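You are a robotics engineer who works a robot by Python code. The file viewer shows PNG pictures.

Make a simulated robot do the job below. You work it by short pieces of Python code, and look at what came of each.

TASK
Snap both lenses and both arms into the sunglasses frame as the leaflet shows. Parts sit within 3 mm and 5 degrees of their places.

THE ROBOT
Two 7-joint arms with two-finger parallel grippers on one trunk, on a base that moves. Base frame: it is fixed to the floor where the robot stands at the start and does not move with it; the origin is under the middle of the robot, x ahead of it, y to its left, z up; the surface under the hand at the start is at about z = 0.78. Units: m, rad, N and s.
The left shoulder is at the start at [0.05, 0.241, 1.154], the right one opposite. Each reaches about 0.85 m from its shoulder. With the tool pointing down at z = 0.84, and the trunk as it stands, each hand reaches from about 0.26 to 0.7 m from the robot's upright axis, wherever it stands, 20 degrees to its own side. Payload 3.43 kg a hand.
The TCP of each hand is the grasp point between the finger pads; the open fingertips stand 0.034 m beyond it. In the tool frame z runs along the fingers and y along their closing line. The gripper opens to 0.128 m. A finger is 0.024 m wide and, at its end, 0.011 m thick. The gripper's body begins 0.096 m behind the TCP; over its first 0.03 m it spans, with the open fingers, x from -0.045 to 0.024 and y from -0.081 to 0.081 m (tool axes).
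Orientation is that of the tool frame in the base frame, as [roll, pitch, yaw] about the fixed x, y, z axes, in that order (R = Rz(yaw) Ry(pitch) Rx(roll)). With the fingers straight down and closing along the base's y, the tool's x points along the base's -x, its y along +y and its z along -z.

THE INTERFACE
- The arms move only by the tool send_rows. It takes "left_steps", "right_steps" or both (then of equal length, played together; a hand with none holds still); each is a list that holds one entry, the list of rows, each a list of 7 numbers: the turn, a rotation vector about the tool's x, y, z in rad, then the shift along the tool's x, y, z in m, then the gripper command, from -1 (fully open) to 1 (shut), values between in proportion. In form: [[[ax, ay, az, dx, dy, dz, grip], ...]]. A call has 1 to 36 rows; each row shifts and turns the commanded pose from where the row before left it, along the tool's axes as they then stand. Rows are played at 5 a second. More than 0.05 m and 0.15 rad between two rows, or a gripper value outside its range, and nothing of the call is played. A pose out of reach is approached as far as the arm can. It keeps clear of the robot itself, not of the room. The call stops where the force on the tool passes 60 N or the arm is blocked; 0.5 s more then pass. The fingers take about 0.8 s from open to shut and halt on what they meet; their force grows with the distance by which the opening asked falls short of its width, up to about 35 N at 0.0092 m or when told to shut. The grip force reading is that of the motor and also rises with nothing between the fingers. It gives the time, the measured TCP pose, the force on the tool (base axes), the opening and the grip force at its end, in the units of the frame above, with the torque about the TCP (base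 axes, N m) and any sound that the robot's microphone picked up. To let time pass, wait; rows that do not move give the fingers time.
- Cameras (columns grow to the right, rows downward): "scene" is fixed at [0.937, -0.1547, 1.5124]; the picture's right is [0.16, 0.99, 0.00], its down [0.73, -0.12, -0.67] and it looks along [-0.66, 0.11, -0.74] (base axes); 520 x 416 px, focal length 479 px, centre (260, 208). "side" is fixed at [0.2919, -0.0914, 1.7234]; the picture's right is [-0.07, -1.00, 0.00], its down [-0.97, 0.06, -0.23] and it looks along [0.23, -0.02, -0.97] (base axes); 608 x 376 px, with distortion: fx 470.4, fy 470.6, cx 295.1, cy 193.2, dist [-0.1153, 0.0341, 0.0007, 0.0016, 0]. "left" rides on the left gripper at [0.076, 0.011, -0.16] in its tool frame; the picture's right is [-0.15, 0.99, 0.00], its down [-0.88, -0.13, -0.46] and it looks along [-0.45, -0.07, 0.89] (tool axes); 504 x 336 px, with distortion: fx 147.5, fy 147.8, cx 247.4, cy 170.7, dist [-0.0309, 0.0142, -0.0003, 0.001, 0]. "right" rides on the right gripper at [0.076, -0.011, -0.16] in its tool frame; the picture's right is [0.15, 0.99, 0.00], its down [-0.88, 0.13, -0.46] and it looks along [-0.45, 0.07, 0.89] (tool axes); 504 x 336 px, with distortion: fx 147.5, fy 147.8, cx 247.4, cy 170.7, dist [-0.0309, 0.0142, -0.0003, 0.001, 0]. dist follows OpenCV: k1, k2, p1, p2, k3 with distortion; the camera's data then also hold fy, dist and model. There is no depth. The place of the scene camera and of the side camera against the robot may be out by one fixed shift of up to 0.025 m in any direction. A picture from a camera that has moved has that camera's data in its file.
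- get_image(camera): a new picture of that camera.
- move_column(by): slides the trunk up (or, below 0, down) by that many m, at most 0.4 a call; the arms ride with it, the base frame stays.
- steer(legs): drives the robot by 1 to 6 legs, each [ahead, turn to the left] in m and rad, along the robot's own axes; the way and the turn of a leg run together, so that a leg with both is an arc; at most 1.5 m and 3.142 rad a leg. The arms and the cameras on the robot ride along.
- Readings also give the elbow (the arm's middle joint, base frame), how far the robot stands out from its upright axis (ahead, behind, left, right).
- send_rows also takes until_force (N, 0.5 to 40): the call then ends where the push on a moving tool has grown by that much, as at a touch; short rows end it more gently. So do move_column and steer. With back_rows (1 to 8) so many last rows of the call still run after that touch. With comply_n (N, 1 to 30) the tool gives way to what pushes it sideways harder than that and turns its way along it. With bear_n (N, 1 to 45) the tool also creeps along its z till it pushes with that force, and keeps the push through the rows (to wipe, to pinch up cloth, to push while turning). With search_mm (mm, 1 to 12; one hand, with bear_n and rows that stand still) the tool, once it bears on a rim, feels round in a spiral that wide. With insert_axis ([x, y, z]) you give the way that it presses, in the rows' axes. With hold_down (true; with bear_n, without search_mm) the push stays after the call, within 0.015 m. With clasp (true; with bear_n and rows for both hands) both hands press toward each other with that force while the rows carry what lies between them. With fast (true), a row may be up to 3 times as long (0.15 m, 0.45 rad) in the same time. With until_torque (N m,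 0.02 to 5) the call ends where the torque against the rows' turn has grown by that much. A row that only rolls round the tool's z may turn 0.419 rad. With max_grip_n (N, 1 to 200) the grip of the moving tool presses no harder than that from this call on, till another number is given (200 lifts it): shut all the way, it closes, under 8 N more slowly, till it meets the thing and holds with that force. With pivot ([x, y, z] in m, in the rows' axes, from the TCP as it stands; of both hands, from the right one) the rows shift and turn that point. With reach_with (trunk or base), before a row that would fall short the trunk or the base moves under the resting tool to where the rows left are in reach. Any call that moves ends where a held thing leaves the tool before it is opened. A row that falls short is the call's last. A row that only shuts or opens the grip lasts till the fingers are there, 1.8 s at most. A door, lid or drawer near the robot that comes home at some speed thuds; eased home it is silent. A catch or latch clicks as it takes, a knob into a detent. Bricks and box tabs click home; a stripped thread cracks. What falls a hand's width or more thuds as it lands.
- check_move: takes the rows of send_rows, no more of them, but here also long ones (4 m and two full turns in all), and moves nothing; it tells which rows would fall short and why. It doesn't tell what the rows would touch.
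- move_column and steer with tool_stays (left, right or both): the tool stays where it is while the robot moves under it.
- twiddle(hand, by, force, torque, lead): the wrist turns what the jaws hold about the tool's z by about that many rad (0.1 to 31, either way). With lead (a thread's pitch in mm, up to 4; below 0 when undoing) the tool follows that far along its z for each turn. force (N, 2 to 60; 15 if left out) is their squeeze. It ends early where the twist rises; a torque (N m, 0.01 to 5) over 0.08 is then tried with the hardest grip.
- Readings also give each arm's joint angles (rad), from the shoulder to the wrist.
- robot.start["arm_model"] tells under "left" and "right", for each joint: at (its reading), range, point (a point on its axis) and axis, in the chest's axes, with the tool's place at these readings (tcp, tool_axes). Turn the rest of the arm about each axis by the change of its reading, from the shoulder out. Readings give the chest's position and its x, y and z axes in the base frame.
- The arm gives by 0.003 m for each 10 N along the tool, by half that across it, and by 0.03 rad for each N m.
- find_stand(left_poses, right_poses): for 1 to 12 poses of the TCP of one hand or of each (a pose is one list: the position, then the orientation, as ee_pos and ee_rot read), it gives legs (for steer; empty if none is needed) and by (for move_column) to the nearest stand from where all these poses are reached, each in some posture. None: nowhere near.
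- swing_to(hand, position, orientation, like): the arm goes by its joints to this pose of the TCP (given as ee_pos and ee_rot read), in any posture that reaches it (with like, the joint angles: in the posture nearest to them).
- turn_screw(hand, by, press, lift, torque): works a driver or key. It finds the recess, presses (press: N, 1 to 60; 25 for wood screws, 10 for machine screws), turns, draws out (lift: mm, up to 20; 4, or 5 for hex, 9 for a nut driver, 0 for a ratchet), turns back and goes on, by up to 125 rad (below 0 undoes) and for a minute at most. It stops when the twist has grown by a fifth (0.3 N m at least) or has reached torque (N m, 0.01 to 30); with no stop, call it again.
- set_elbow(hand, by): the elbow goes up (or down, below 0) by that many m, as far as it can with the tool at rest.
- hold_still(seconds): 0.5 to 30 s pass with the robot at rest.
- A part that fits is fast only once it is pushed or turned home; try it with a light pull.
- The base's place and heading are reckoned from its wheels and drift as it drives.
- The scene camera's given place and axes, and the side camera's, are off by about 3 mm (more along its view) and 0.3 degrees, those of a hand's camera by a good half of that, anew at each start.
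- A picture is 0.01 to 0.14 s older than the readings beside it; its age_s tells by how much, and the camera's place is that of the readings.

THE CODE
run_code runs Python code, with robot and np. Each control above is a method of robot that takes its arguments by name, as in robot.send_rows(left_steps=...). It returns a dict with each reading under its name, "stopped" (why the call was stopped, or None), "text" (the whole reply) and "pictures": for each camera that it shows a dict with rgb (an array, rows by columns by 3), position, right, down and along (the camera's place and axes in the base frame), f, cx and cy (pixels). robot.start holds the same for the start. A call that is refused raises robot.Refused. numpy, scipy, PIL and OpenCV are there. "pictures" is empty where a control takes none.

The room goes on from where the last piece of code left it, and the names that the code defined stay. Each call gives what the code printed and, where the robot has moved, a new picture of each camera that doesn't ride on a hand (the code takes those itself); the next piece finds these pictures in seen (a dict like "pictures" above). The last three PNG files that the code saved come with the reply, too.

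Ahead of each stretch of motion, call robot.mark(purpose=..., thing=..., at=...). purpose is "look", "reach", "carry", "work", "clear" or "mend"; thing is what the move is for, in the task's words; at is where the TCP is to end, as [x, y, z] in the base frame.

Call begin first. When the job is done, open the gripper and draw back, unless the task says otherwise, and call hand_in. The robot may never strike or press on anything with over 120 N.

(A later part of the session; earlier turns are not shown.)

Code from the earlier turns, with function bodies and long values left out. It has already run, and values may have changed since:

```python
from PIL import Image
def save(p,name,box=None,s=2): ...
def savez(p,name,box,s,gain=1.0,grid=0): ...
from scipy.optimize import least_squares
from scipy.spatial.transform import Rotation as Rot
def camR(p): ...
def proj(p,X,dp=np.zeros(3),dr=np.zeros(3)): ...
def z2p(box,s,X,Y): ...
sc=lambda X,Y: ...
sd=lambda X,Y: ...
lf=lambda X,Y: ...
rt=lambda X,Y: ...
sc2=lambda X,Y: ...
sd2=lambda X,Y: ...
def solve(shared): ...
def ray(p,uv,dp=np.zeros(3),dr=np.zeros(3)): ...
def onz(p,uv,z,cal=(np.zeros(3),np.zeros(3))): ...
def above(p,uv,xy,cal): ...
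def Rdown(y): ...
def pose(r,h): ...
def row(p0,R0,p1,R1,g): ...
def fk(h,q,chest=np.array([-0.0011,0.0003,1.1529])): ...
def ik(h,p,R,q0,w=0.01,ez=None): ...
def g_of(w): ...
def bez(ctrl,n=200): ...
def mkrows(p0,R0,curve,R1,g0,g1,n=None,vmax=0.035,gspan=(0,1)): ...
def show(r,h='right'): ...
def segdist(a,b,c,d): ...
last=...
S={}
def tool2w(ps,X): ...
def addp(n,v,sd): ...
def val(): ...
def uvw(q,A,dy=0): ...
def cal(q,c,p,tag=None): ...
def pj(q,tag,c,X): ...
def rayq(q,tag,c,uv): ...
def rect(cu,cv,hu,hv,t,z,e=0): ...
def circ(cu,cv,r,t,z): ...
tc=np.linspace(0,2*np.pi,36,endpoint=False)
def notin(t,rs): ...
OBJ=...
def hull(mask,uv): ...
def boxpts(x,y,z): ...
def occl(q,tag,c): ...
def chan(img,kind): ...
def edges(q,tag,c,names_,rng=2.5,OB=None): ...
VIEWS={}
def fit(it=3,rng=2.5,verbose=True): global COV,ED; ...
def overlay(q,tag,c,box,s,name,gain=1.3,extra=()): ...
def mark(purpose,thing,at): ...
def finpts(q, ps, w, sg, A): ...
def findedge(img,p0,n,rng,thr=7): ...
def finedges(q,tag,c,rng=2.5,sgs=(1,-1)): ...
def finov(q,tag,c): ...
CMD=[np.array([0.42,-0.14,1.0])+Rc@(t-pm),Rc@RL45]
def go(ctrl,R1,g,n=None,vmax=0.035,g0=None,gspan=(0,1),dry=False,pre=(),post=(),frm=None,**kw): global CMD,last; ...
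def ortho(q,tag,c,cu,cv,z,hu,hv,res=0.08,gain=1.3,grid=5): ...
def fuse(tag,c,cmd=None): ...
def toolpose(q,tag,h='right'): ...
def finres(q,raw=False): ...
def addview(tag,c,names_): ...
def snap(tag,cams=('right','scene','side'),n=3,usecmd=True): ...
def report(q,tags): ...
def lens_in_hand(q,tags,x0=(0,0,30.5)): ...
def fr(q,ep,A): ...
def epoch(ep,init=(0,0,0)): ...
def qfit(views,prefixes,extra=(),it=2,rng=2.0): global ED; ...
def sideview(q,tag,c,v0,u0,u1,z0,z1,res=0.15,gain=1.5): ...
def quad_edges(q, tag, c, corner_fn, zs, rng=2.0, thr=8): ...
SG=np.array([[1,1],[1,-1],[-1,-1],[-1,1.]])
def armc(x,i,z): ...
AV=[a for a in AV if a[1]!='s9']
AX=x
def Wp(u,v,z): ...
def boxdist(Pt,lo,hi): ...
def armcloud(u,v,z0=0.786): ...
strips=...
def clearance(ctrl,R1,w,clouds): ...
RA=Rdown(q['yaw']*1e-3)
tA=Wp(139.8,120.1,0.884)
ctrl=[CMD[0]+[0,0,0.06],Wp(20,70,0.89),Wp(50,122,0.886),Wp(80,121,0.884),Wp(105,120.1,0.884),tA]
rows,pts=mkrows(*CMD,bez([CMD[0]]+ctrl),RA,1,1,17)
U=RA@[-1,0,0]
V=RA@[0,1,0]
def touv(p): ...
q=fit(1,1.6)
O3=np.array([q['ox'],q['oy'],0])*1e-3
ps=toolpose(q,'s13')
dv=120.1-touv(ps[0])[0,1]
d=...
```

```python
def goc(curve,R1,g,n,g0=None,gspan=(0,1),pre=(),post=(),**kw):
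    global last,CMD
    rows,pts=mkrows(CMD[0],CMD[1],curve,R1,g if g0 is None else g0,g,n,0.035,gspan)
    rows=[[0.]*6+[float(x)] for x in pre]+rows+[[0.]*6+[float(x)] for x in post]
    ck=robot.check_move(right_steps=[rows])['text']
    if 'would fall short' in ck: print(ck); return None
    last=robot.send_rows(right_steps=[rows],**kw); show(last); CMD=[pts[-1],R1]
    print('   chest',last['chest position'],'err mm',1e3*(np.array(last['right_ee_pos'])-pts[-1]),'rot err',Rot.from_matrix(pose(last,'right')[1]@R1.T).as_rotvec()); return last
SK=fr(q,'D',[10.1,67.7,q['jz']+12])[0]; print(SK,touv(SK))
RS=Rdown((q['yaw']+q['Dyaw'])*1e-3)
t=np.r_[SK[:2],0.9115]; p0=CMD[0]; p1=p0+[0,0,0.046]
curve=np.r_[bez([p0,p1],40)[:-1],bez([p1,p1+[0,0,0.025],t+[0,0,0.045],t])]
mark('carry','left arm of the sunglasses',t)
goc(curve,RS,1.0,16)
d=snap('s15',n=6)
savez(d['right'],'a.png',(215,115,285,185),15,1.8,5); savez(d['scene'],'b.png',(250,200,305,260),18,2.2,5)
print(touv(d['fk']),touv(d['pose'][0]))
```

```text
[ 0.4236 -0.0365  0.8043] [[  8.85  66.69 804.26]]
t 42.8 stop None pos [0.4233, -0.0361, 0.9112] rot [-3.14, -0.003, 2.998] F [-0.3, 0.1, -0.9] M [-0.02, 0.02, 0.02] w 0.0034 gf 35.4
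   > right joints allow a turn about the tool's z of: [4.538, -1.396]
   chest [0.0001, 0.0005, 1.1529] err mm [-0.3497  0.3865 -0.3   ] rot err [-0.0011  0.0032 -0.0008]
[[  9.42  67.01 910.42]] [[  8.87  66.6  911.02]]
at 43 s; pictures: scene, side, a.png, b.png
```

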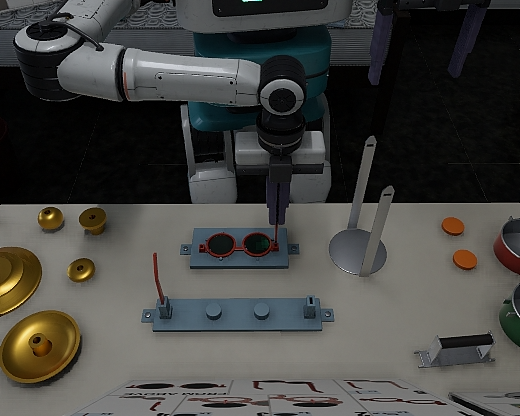

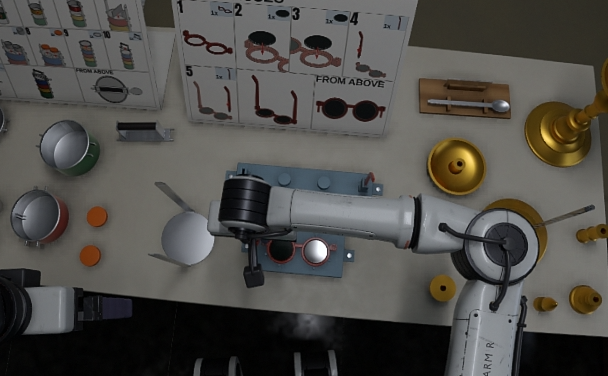

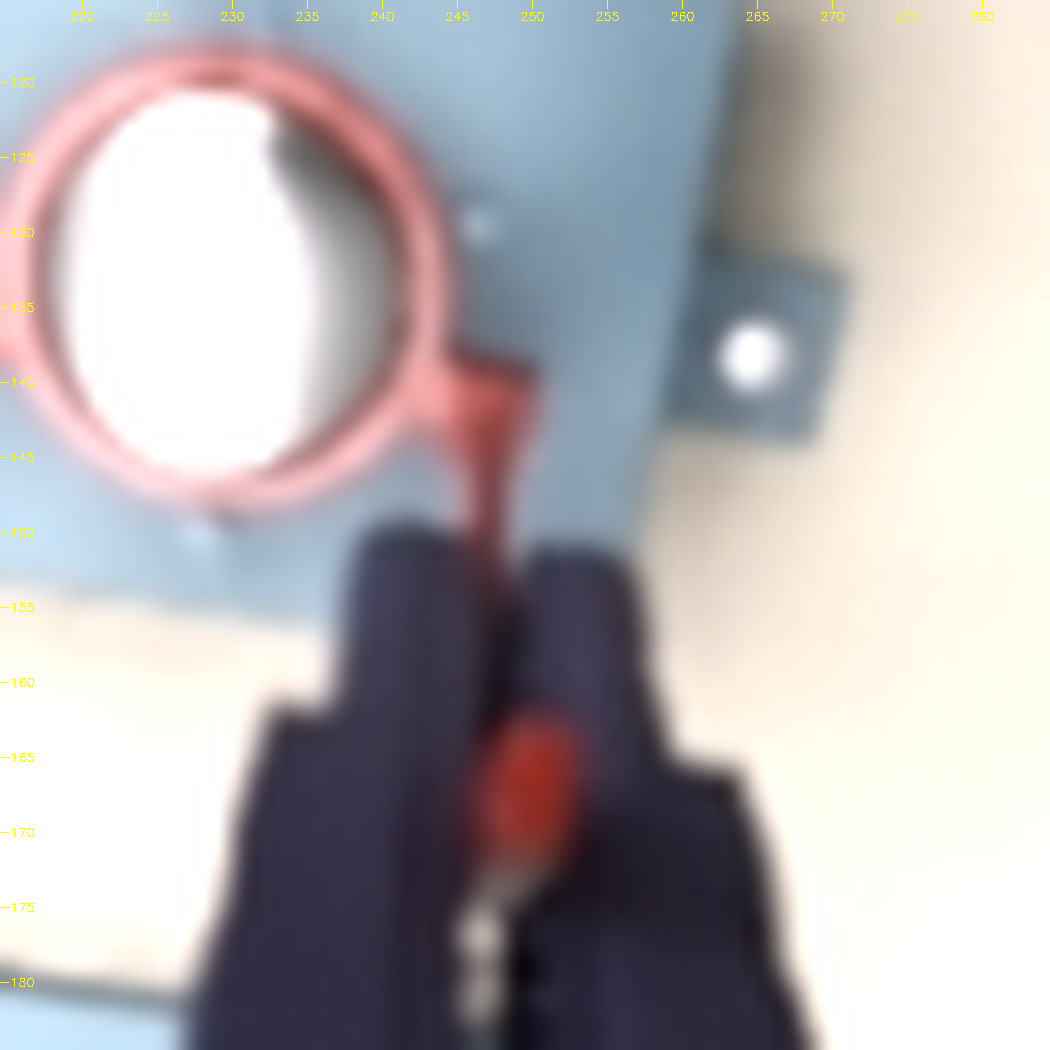

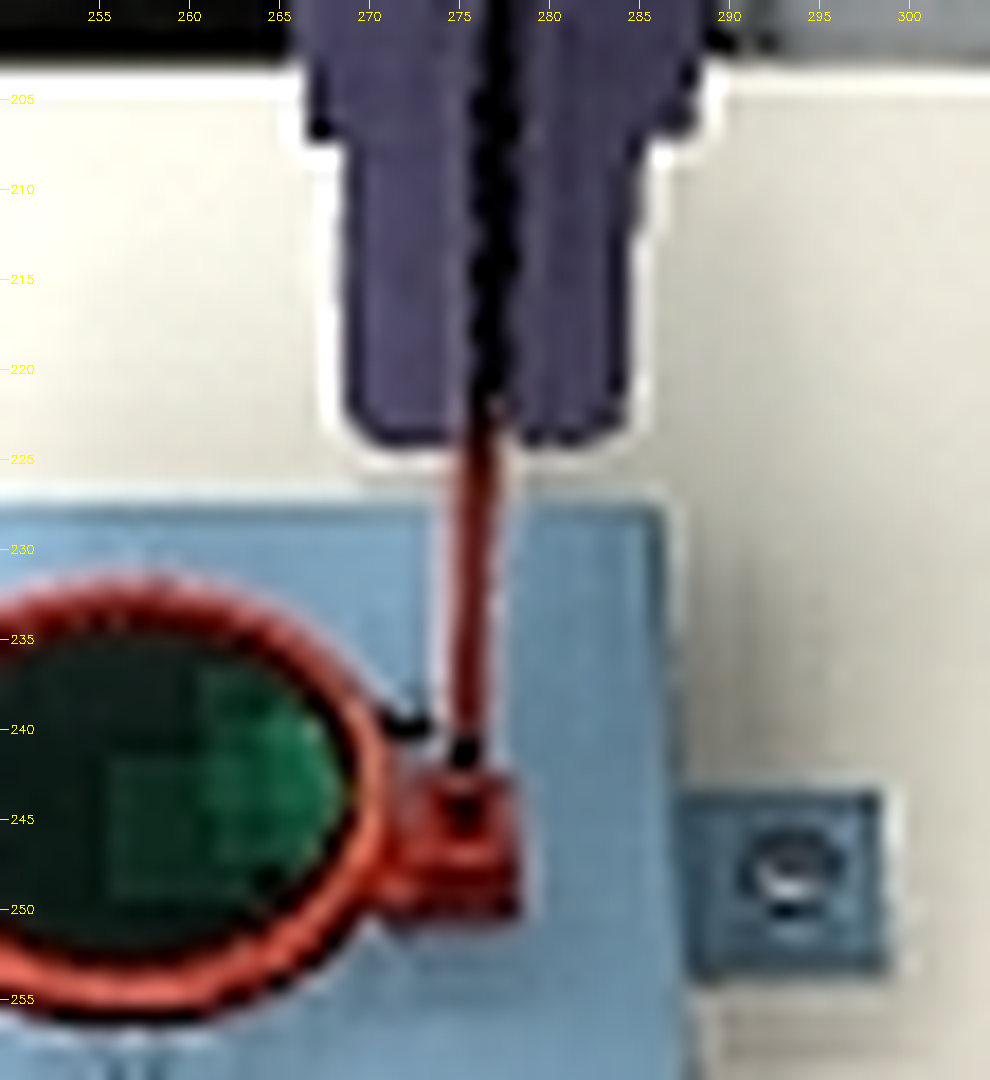

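```python
addview('s15','right',['jig','rack','DroL','DroR']); addview('s14','right',['jig','rack','DroL','DroR'])
q=qfit([('s15','right'),('s14','right')],['s15right','s14right']); report(q,['s14','s15'])
x=AX.copy(); AV2=AV+[(0,'s11','right'),(0,'s12','right'),(1,'s13','right'),(1,'s4','right'),(1,'s15','right')]
for it in range(2):
    D=[(i,tag,c,e) for i,tag,c in AV2 for e in quad_edges(q,tag,c,lambda z:armc(x,i,z),np.arange(56,102,4.),1.3)]
    f=lambda x:np.r_[[((pj(q,tag,c,armc(x,i,z)[k])[0]-E)@n+x[12+(c=='scene')])/0.3 for i,tag,c,(z,k,n,E) in D],x[12:14]/0.15]
    s=least_squares(f,x,loss='cauchy'); x=s.x
print(np.round(x,2)); AX=x
ps=toolpose(q,'s14'); inh=lambda X_:(X_-ps[0])@ps[1]
peg=inh(armc(AX,0,5).mean(0)); print('peg in hand',peg*1e3)
p15=toolpose(q,'s15'); print('peg',touv(tool2w(p15,peg)),'socket',touv(SK))
def sockc(ep,sg,z,a=6,b=5): return fr(q,ep,np.c_[10.1+SG[:,0]*a,sg*67.7+SG[:,1]*b,np.full(4,q['jz']+z)])
pegc=tool2w(p15,peg+np.c_[SG*[0.003,0.0017],np.zeros(4)])
overlay(q,'s15','scene',(262,220,292,256),28,'a.png',2.2,[pegc,sockc('D',1,12),sockc('D',1,0),sockc('D',1,12,3.5,2.5)])
Image.fromarray(np.hstack([ortho(q,t_,c,10,v_,q['jz']+12,12,12,0.07,g_,2) for t_,c,v_,g_ in(('s13','right',67,1.2),('s14','right',67,1.2),('s13','right',-68,1.5),('s15','right',-68,1.3))])).save('b.png')
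print(touv(fr(q,'D',[10.1,-67.7,0])))
savez(S['s15']['scene'],'c.png',(295,288,330,325),24,2,5)
```

```text
{'s15rightp0': 0.2, 's15rightr0': 0.17, 's15rightp1': 0.02, 's15rightr1': -0.01, 's15rightp2': -0.25, 's15rightr2': -0.11, 's14rightp0': -0.08, 's14rightr0': -0.1, 's14rightp1': -0.28, 's14rightr1': 0.86, 's14rightp2': 0.4, 's14rightr2': 0.48}
s14 est [562.   -4.7 884.6] ee- [0.5 0.5 0.6] cam- [ 0.5  0.8 -1.1] cmd- [-0.7 -0.  -0.6] fk- [ 0.2  0.6 -1.2]
s15 est [423.9 -36.6 910.8] ee- [-0.6  0.5  0.4] cam- [ 0.1 -0.6 -0.4] cmd- [-0.2  0.1  0.7] fk- [ 0.4  0.3 -0.4]
[ 139.5   120.03    9.12    4.39  139.76 -119.61    9.44   -2.11    4.51   -1.66    1.56   -0.1    -0.1    -0.05]
peg in hand [ 1.5578  0.0446 98.0523]
peg [[  7.63  66.61 812.72]] socket [[  8.85  66.69 804.26]]
[[ 11.17 -68.71 781.59]]
at 43 s; pictures: a.png, b.png, c.png
```

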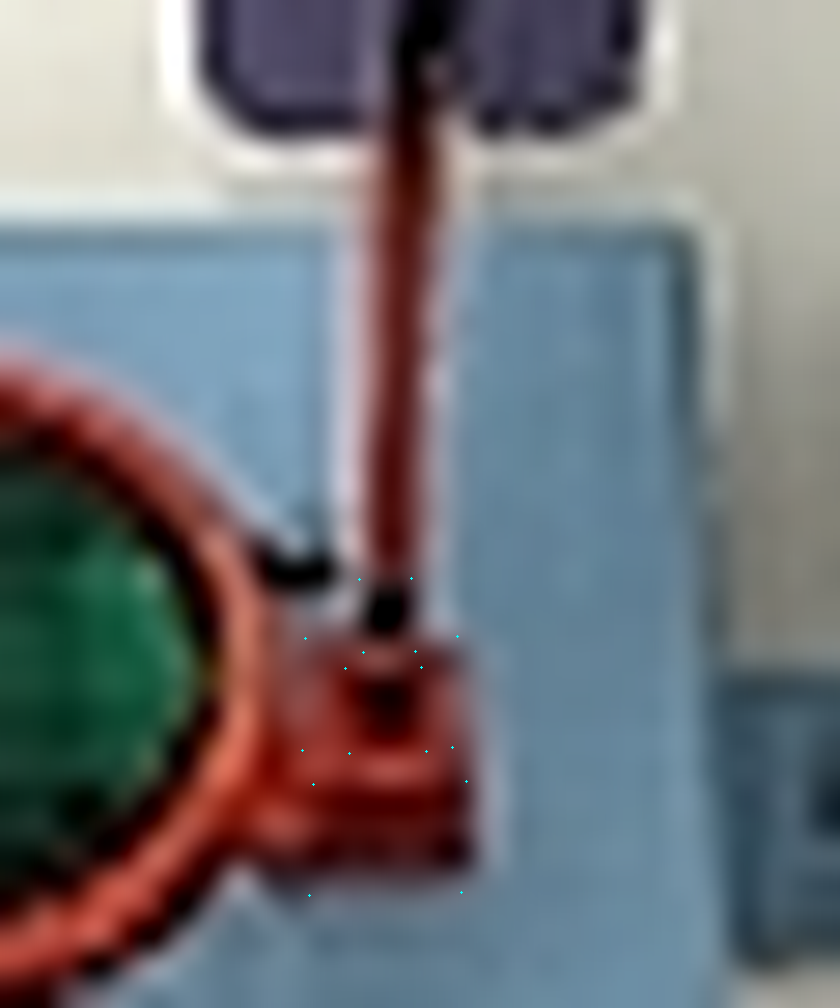

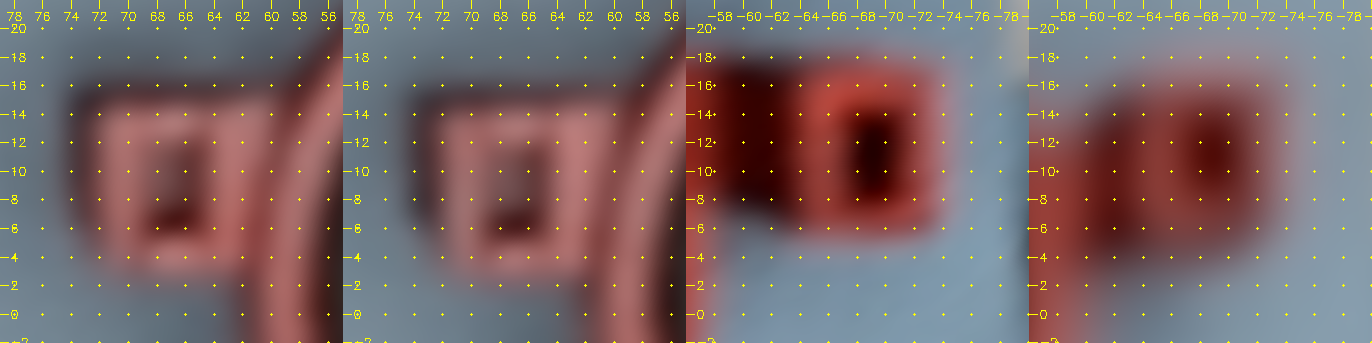

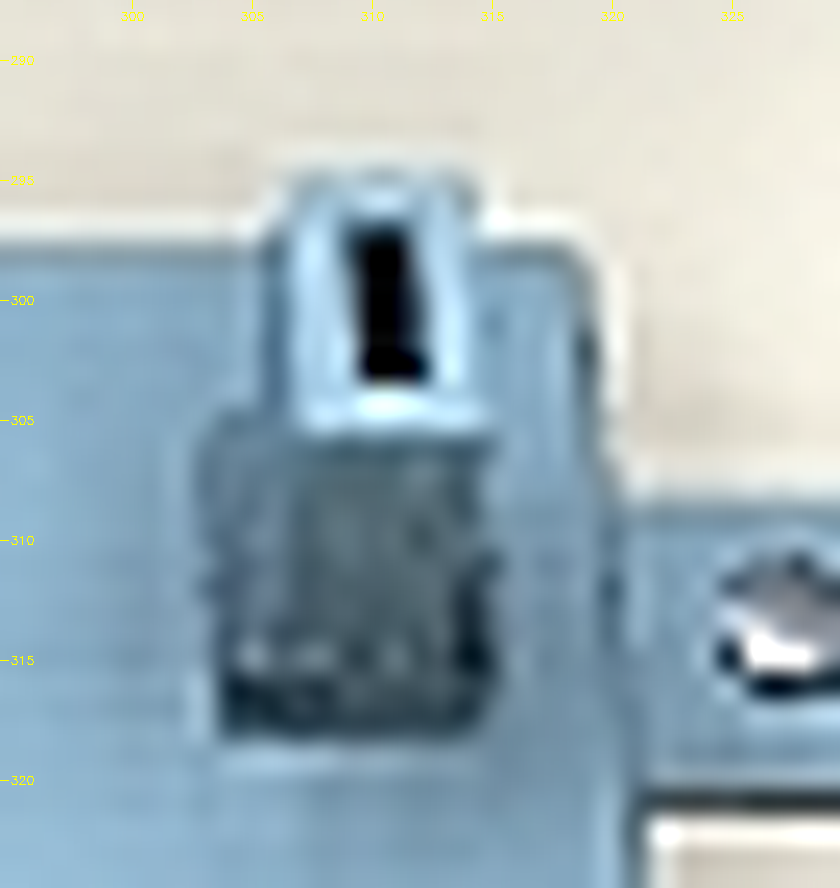

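```python
p0=CMD[0]; p1=p0+U*0.001+[0,0,-0.006]; t=np.r_[p1[:2],0.888]
curve=np.r_[bez([p0,p0+U*0.001+[0,0,-0.002],p1],40)[:-1],bez([p1,t],60)]
mark('carry','left arm of the sunglasses',t)
goc(curve,RS,1.0,13,until_force=4)
d=snap('s16',n=4,usecmd=False)
savez(d['right'],'a.png',(215,115,285,185),15,1.8,5); savez(d['scene'],'b.png',(250,200,305,260),18,2.2,5)
print(touv(d['fk']),touv(d['pose'][0]))
```

```text
t 45.7 stop stopped in row 12 (right hand): the force on the tool changed by as much as was asked; the commanded pose now lies on the row's line, as far along as the tool got pos [0.4239, -0.0369, 0.8931] rot [-3.14, -0.005, 2.998] F [0.3, -0.6, 0.7] M [-0.01, 0.05, -0.02] w 0.0034 gf 35.3
   > right joints allow a turn about the tool's z of: [4.538, -1.396]
   > heard: snap
   > stopped in row 12 (right hand): the force on the tool changed by as much as was asked; the commanded pose now lies on the row's line, as far along as the tool got
   chest [0.0, 0.0005, 1.1528] err mm [-0.737  -0.2543  5.1   ] rot err [-0.0009  0.0052 -0.0008]
[[  9.73  67.4  892.01]] [[ 10.48  66.72 892.86]]
at 46 s; pictures: scene, side, a.png, b.png
```

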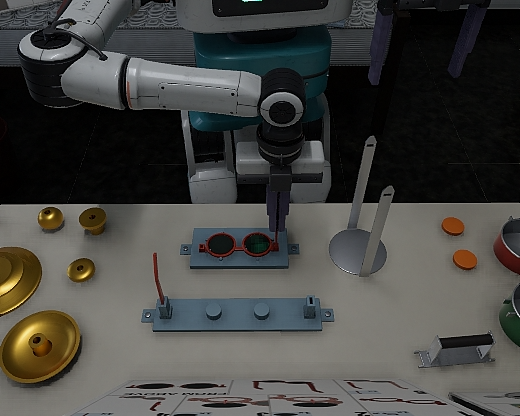

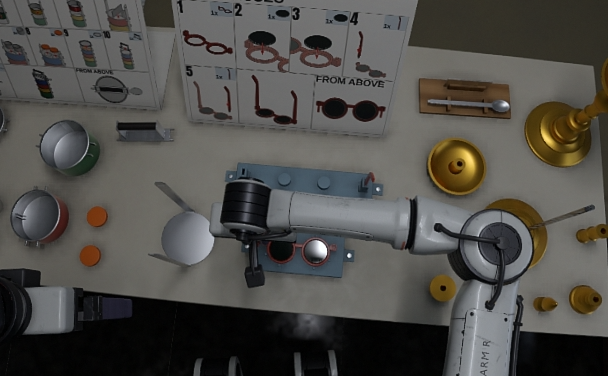

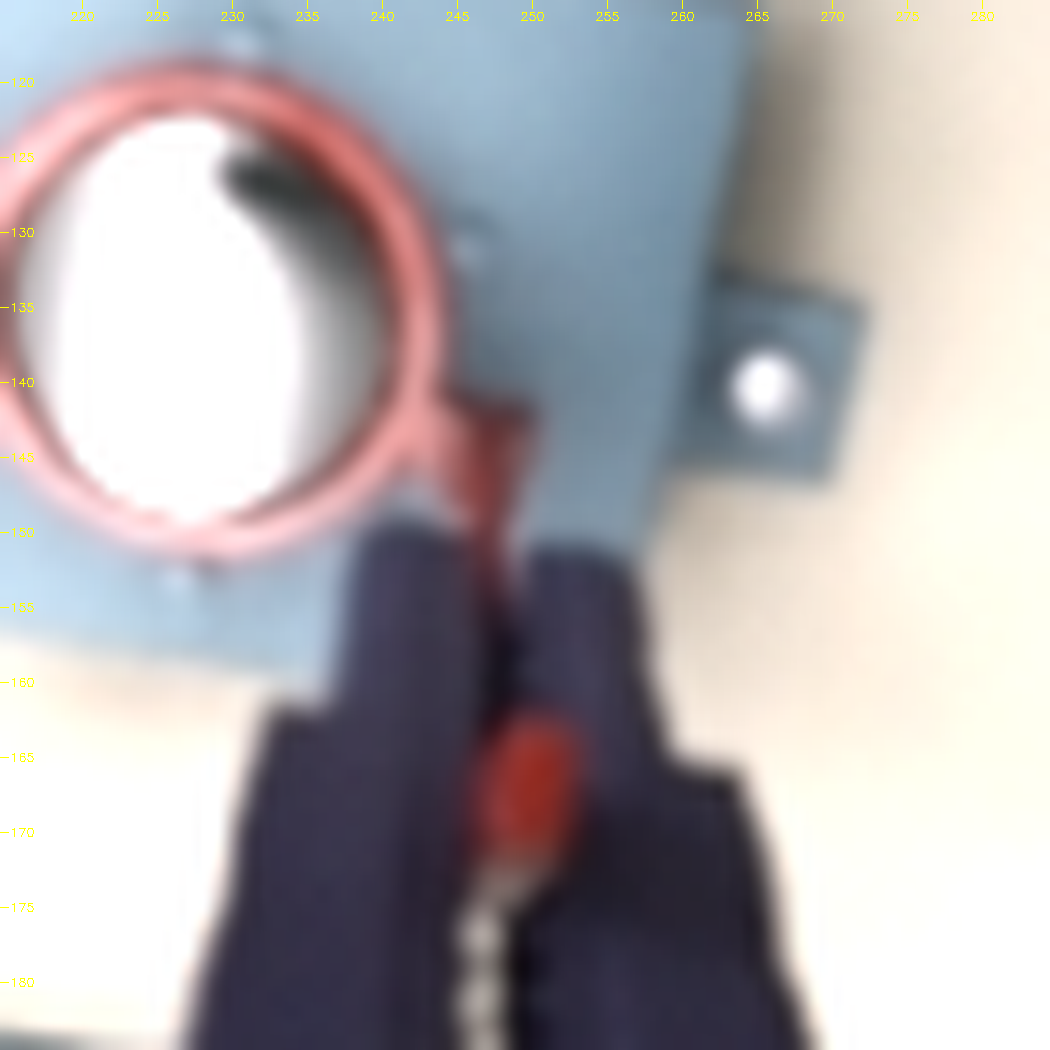

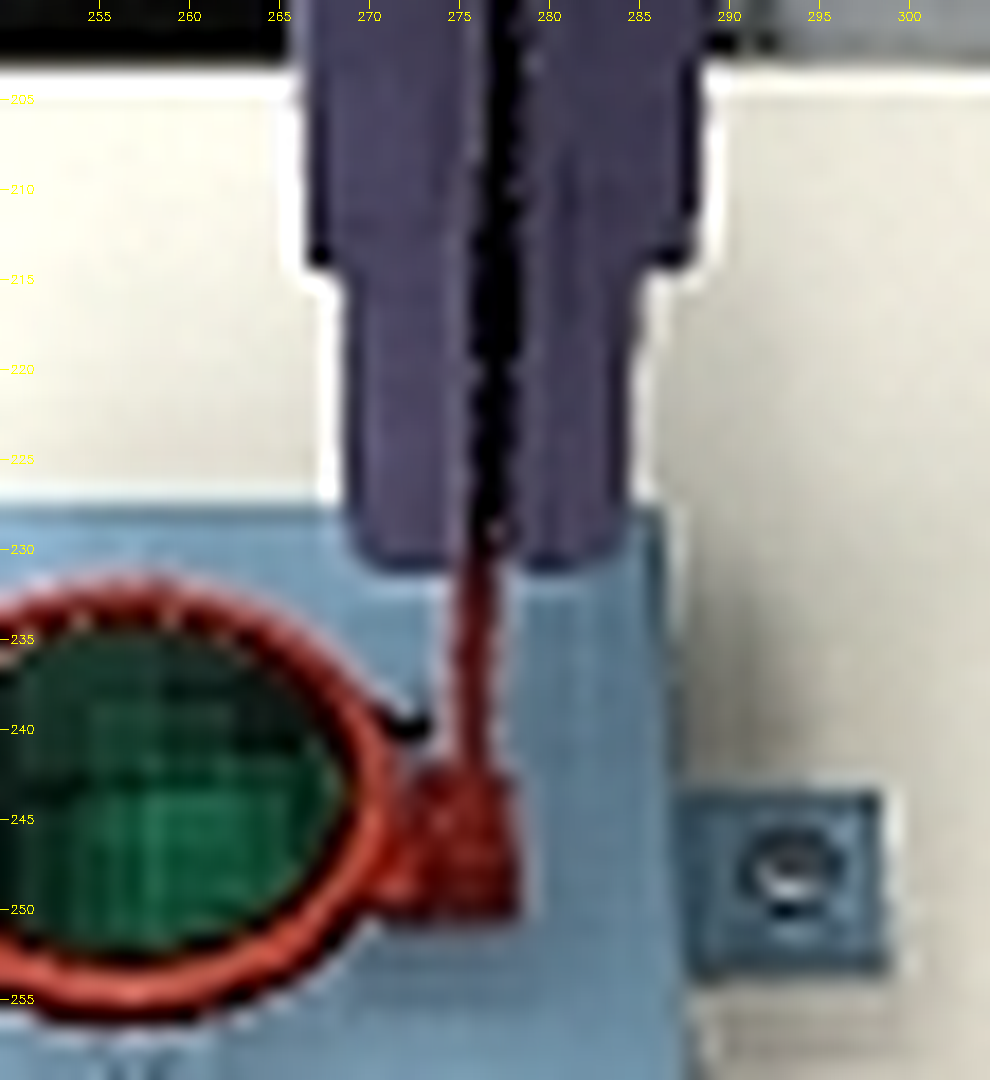

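```python
CMD[0]=np.r_[CMD[0][:2],0.8928]; seat=CMD[0].copy()
mark('work','left arm of the sunglasses',seat-[0,0,0.0035])
go([seat-[0,0,0.0035]],RS,1.0,n=3); print(touv(fk('right',last['right_joint angles'],np.array(last['chest position']))[0]))
mark('work','left arm of the sunglasses',seat+[0,0,0.0025])
go([seat+[0,0,0.0025]],RS,1.0,n=3)
d=snap('s17',n=4); print(touv(d['fk']),touv(d['pose'][0]))
def lifted(tag):
    ep='E'+tag+'_'; epoch(ep,(0,-1,15)); addp(ep+'z',0,3); addp(ep+'roll',0,30)
    for sn,sg in(('L',1),('R',-1)):
        def f(q,t,l,e=0,sg=sg):
            A=circ(0,sg*q['rimv'],q['ro']+e,t,q['jz']+l*q['rh']+q[ep+'z']); A[:,2]+=A[:,1]*q[ep+'roll']*1e-3; return fr(q,ep,A)
        OBJ[ep+'ro'+sn]=(f,notin(tc,[(45,95),(265,315)]),'rim')
    addview(tag,'right',['jig','rack',ep+'roL',ep+'roR']); addview(tag,'scene',[ep+'roL',ep+'roR'])
    r=qfit([(tag,'right'),(tag,'scene')],[tag+'right',ep]); VIEWS.pop((tag,'right')); VIEWS.pop((tag,'scene')); return r
q=lifted('s16'); q=lifted('s17')
def pair(t1,t2,c,box,s,name,gain=2.0):
    ims=[np.array(Image.fromarray(np.clip(S[t_][c]['rgb']*gain,0,255).astype(np.uint8)).crop(box).resize(((box[2]-box[0])*s,(box[3]-box[1])*s),Image.LANCZOS)) for t_ in(t1,t2)]
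    Image.fromarray(np.vstack(ims)).save(name)
pair('s16','s17','scene',(190,225,290,265),14,'a.png')
```

```text
t 46.3 stop None pos [0.4239, -0.037, 0.8929] rot [3.141, -0.002, 2.998] F [0.2, 1.8, 7.8] M [0.02, 0.24, -0.05] w 0.0034 gf 34.7
   > right joints allow a turn about the tool's z of: [4.538, -1.396]
   elbow [0.3494, -0.3244, 1.1554] chest [-0.0003, 0.0006, 1.153] err mm [-0.737  -0.3543  3.6   ] rot err [ 0.0009  0.0019 -0.0008]
[[  9.84  67.33 892.21]]
t 47.2 stop None pos [0.4243, -0.0365, 0.8936] rot [-3.141, 0.003, 2.997] F [0.2, 0.5, -0.7] M [0.05, 0.02, -0.09] w 0.0034 gf 35.0
   > right joints allow a turn about the tool's z of: [4.538, -1.396]
   elbow [0.3493, -0.3272, 1.1588] chest [0.0001, 0.0005, 1.1528] err mm [-0.337   0.1457 -1.7   ] rot err [-0.001  -0.0029 -0.0018]
[[  9.65  67.1  893.76]] [[  9.72  66.8  894.09]]
{'Es16_u': 0.23, 'Es16_v': -1.34, 'Es16_yaw': 19.09, 'Es16_z': 1.47, 'Es16_roll': 6.02, 's16rightp0': -0.42, 's16rightr0': -1.17, 's16rightp1': 0.19, 's16rightr1': -0.36, 's16rightp2': -0.29, 's16rightr2': -0.39}
{'Es17_u': 0.8, 'Es17_v': -1.46, 'Es17_yaw': 13.34, 'Es17_z': 2.3, 'Es17_roll': 0.37, 's17rightp0': 0.61, 's17rightr0': 1.06, 's17rightp1': -0.09, 's17rightr1': 0.54, 's17rightp2': 0.25, 's17rightr2': 0.15}
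at 47 s; pictures: scene, side, a.png
```

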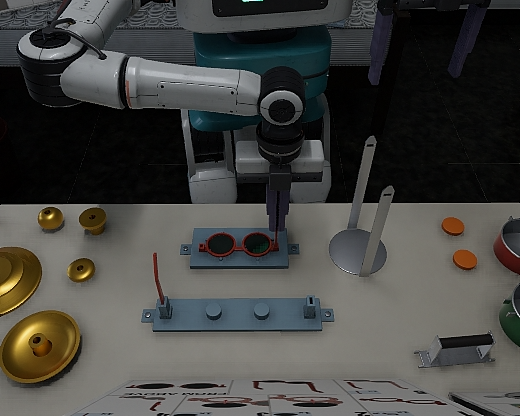

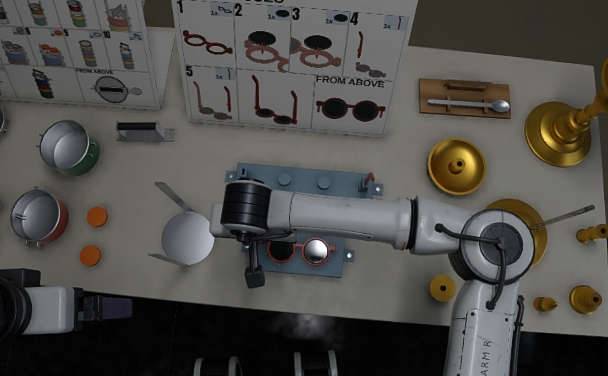

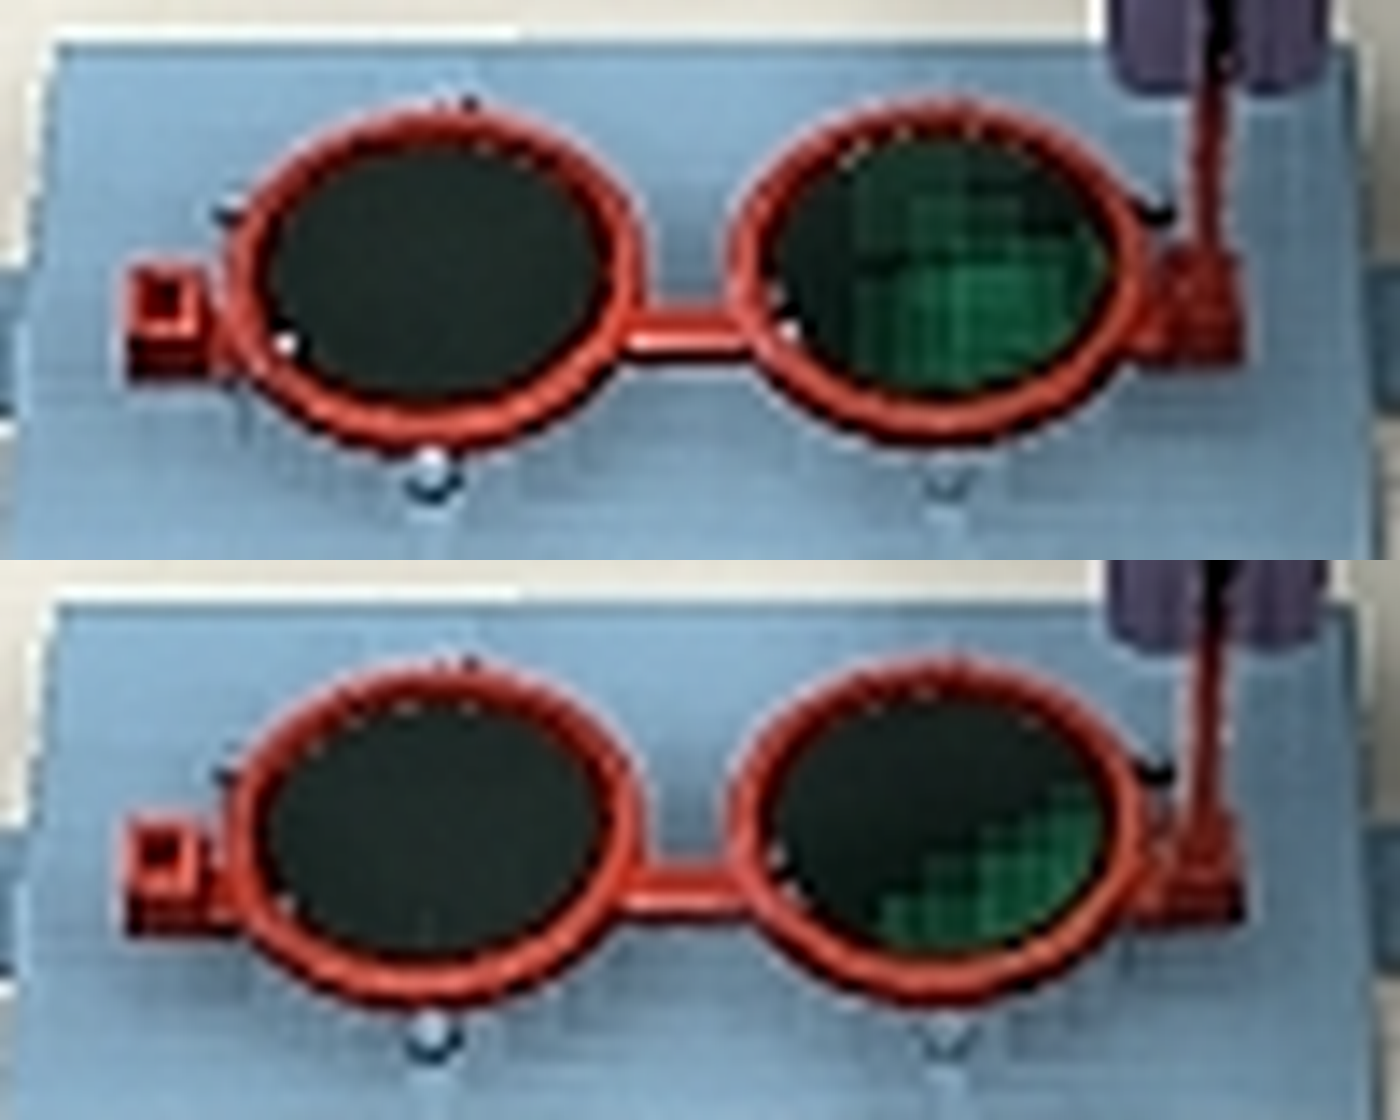

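```python
g40=g_of(0.040)
mark('clear','left arm of the sunglasses',seat)
go([seat-[0,0,0.0005]],RS,1.0,n=2,post=[g40])
tB=Wp(139.3,-119.6,0.884)
ctrl=[Wp(50,67,0.892),Wp(70,60,0.89),Wp(55,-30,0.887),Wp(45,-121,0.885),Wp(75,-121,0.884),Wp(105,-119.6,0.884),tB]
clearance(ctrl,RA,0.040,{'armR':armcloud(139.8,-119.6),'armL':armcloud(9,66.7,0.794),'strips':strips})
rows,pts=mkrows(*CMD,bez([CMD[0]]+ctrl),RA,1,1,17); print(touv(pts))
d=snap('s18')
savez(d['right'],'a.png',(170,100,300,200),10,1.5,10); savez(d['scene'],'b.png',(190,170,320,270),10,2.2,10)
```

```text
t 48.3 stop None pos [0.4239, -0.0362, 0.8922] rot [-3.141, 0.003, 2.997] F [-1.0, 0.0, 0.6] M [-0.02, 0.05, 0.04] w 0.0405 gf 0.1
   > right joints allow a turn about the tool's z of: [4.538, -1.396]
   elbow [0.3477, -0.3247, 1.1557] chest [0.0001, 0.0005, 1.1529] err mm [-0.737   0.4457 -0.1   ] rot err [-0.001  -0.0029 -0.0018]
armR fingers/body/camera mm [18.4 51.  95. ]
armL fingers/body/camera mm [18.8 51.2 93.6]
strips fingers/body/camera mm [108.9  73.6 120.7]
top z 0.8923000000000001 len 0.26885715852363873
[[  12.53   66.7   892.28]
 [  20.13   66.4   892.17]
 [  31.71   63.96  891.83]
 [  43.71   54.57  891.11]
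 [  51.04   37.78  890.19]
 [  54.74   17.41  889.27]
 [  56.77   -4.86  888.38]
 [  58.35  -28.16  887.52]
 [  60.45  -51.75  886.68]
 [  64.24  -74.78  885.87]
 [  71.51  -95.87  885.11]
 [  84.7  -111.59  884.48]
 [ 101.76 -118.2   884.14]
 [ 117.17 -119.54  884.03]
 [ 129.05 -119.6   884.  ]
 [ 136.65 -119.57  884.  ]
 [ 139.33 -119.56  884.  ]]
at 48 s; pictures: scene, side, a.png, b.png
```

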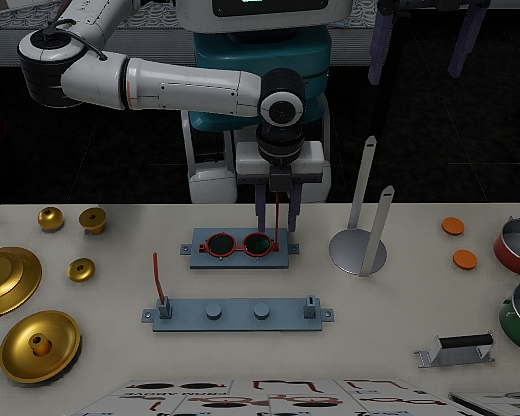

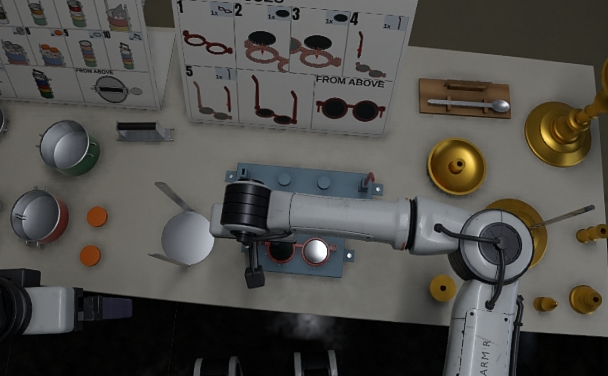

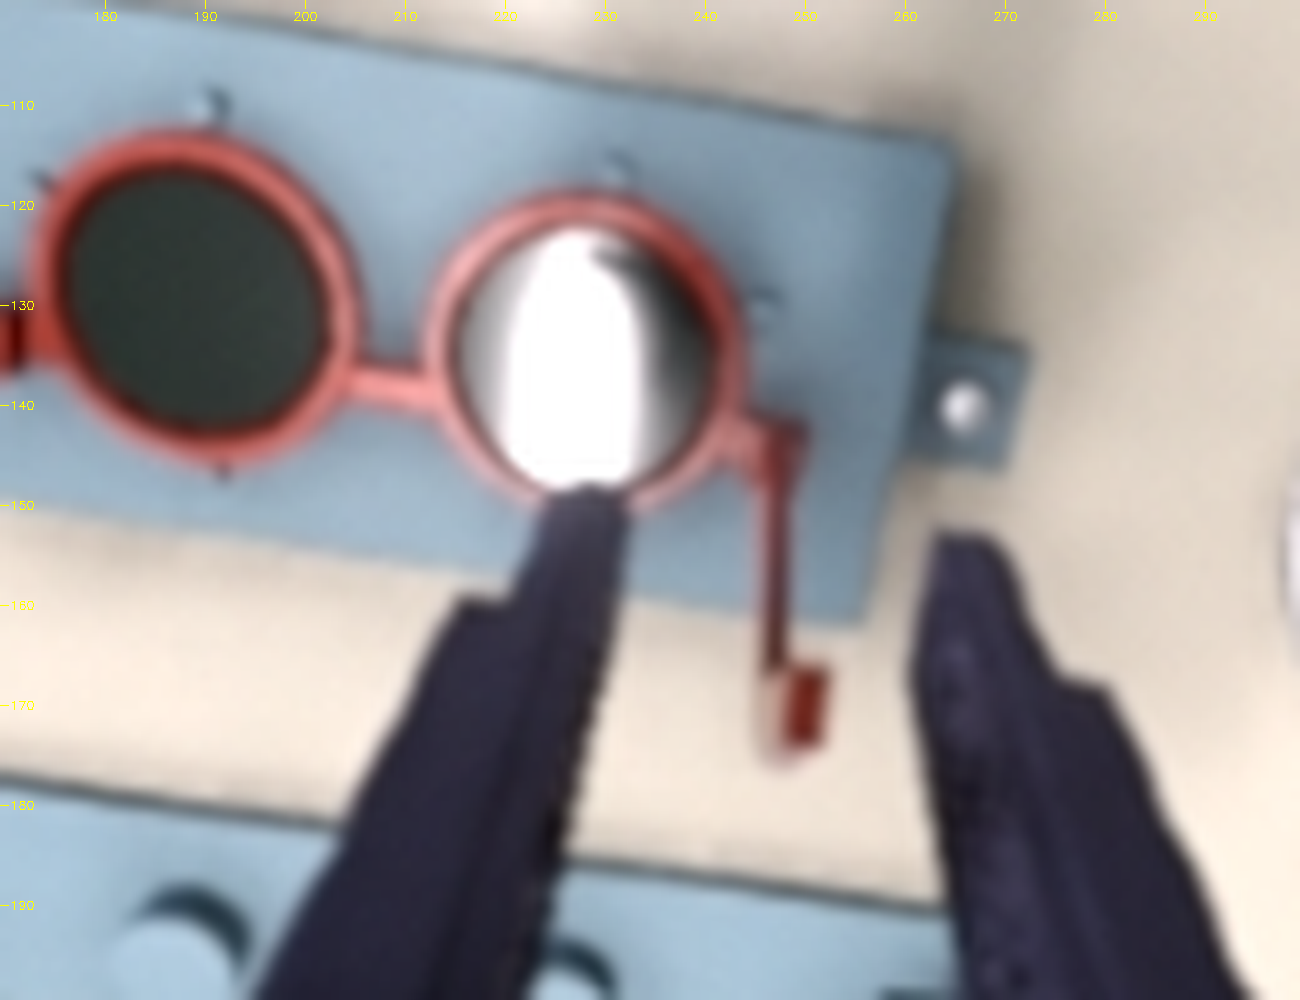

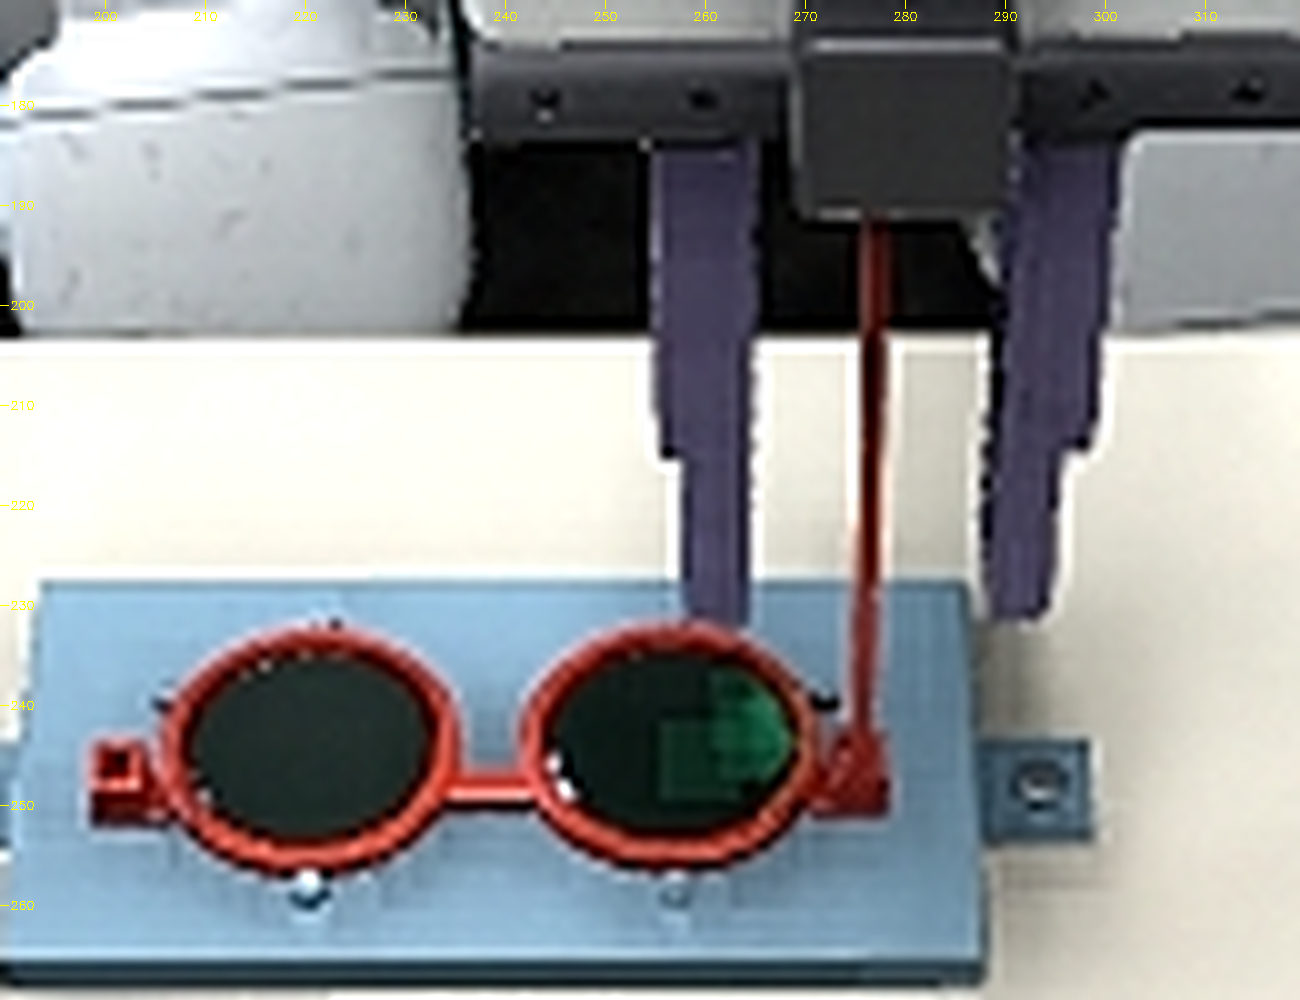

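```python
mark('reach','right arm of the sunglasses',tB)
go(ctrl,RA,g40,n=16)
d=snap('s19',n=4)
epoch('F',(0.3,-1.3,15))
addview('s19','right',['jig','rack','FroL','FroR']); addview('s19','scene',['FroL','FroR']); addview('s19','side',['FroL','FroR']); addview('s18','right',['jig','rack','FroL','FroR']); addview('s18','scene',['FroL','FroR'])
q=qfit([('s19','right'),('s19','scene'),('s19','side'),('s18','right'),('s18','scene')],['s19right','s18right','F']); report(q,['s18','s19'])
ps=toolpose(q,'s19'); print('tool',touv(ps[0]),'tip',touv(tool2w(ps,[0,0,0.034])))
savez(d['right'],'a.png',(200,0,504,230),5,1.4,10); savez(d['scene'],'b.png',(100,170,320,340),7,2.0,10)
```

```text
t 51.8 stop None pos [0.5222, -0.2401, 0.8841] rot [-3.14, -0.001, 2.982] F [0.0, 1.8, 0.4] M [0.0, 0.0, -0.01] w 0.0405 gf 0.1
   > right joints allow a turn about the tool's z of: [5.236, -0.698]
   elbow [0.2932, -0.4319, 1.1507] chest [0.0001, 0.0005, 1.1527] err mm [-0.6126  1.0373  0.1   ] rot err [-0.0014  0.0012  0.0003]
{'Fu': -0.08, 'Fv': -1.1, 'Fyaw': 10.98, 's19rightp0': -0.08, 's19rightr0': -0.47, 's19rightp1': -0.38, 's19rightr1': -0.18, 's19rightp2': 0.86, 's19rightr2': -0.12, 's18rightp0': 0.18, 's18rightr0': 0.93, 's18rightp1': 0.27, 's18rightr1': 0.24, 's18rightp2': 0.37, 's18rightr2': -0.32}
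s18 est [424.9 -36.4 891.9] ee- [-1.   0.2  0.3] cam- [ 0.3 -0.7 -2. ] cmd- [-0.3 -0.2  0.4] fk- [-0.1  0.4 -0.4]
s19 est [ 522.2 -240.8  884.3] ee- [ 0.   0.7 -0.2] cam- [-0.2  0.7 -2. ] cmd- [ 0.7 -0.3 -0.3] fk- [ 1.2  0.4 -0.3]
tool [[ 138.64 -119.33  884.29]] tip [[ 138.62 -119.37  850.29]]
at 52 s; pictures: scene, side, a.png, b.png
```

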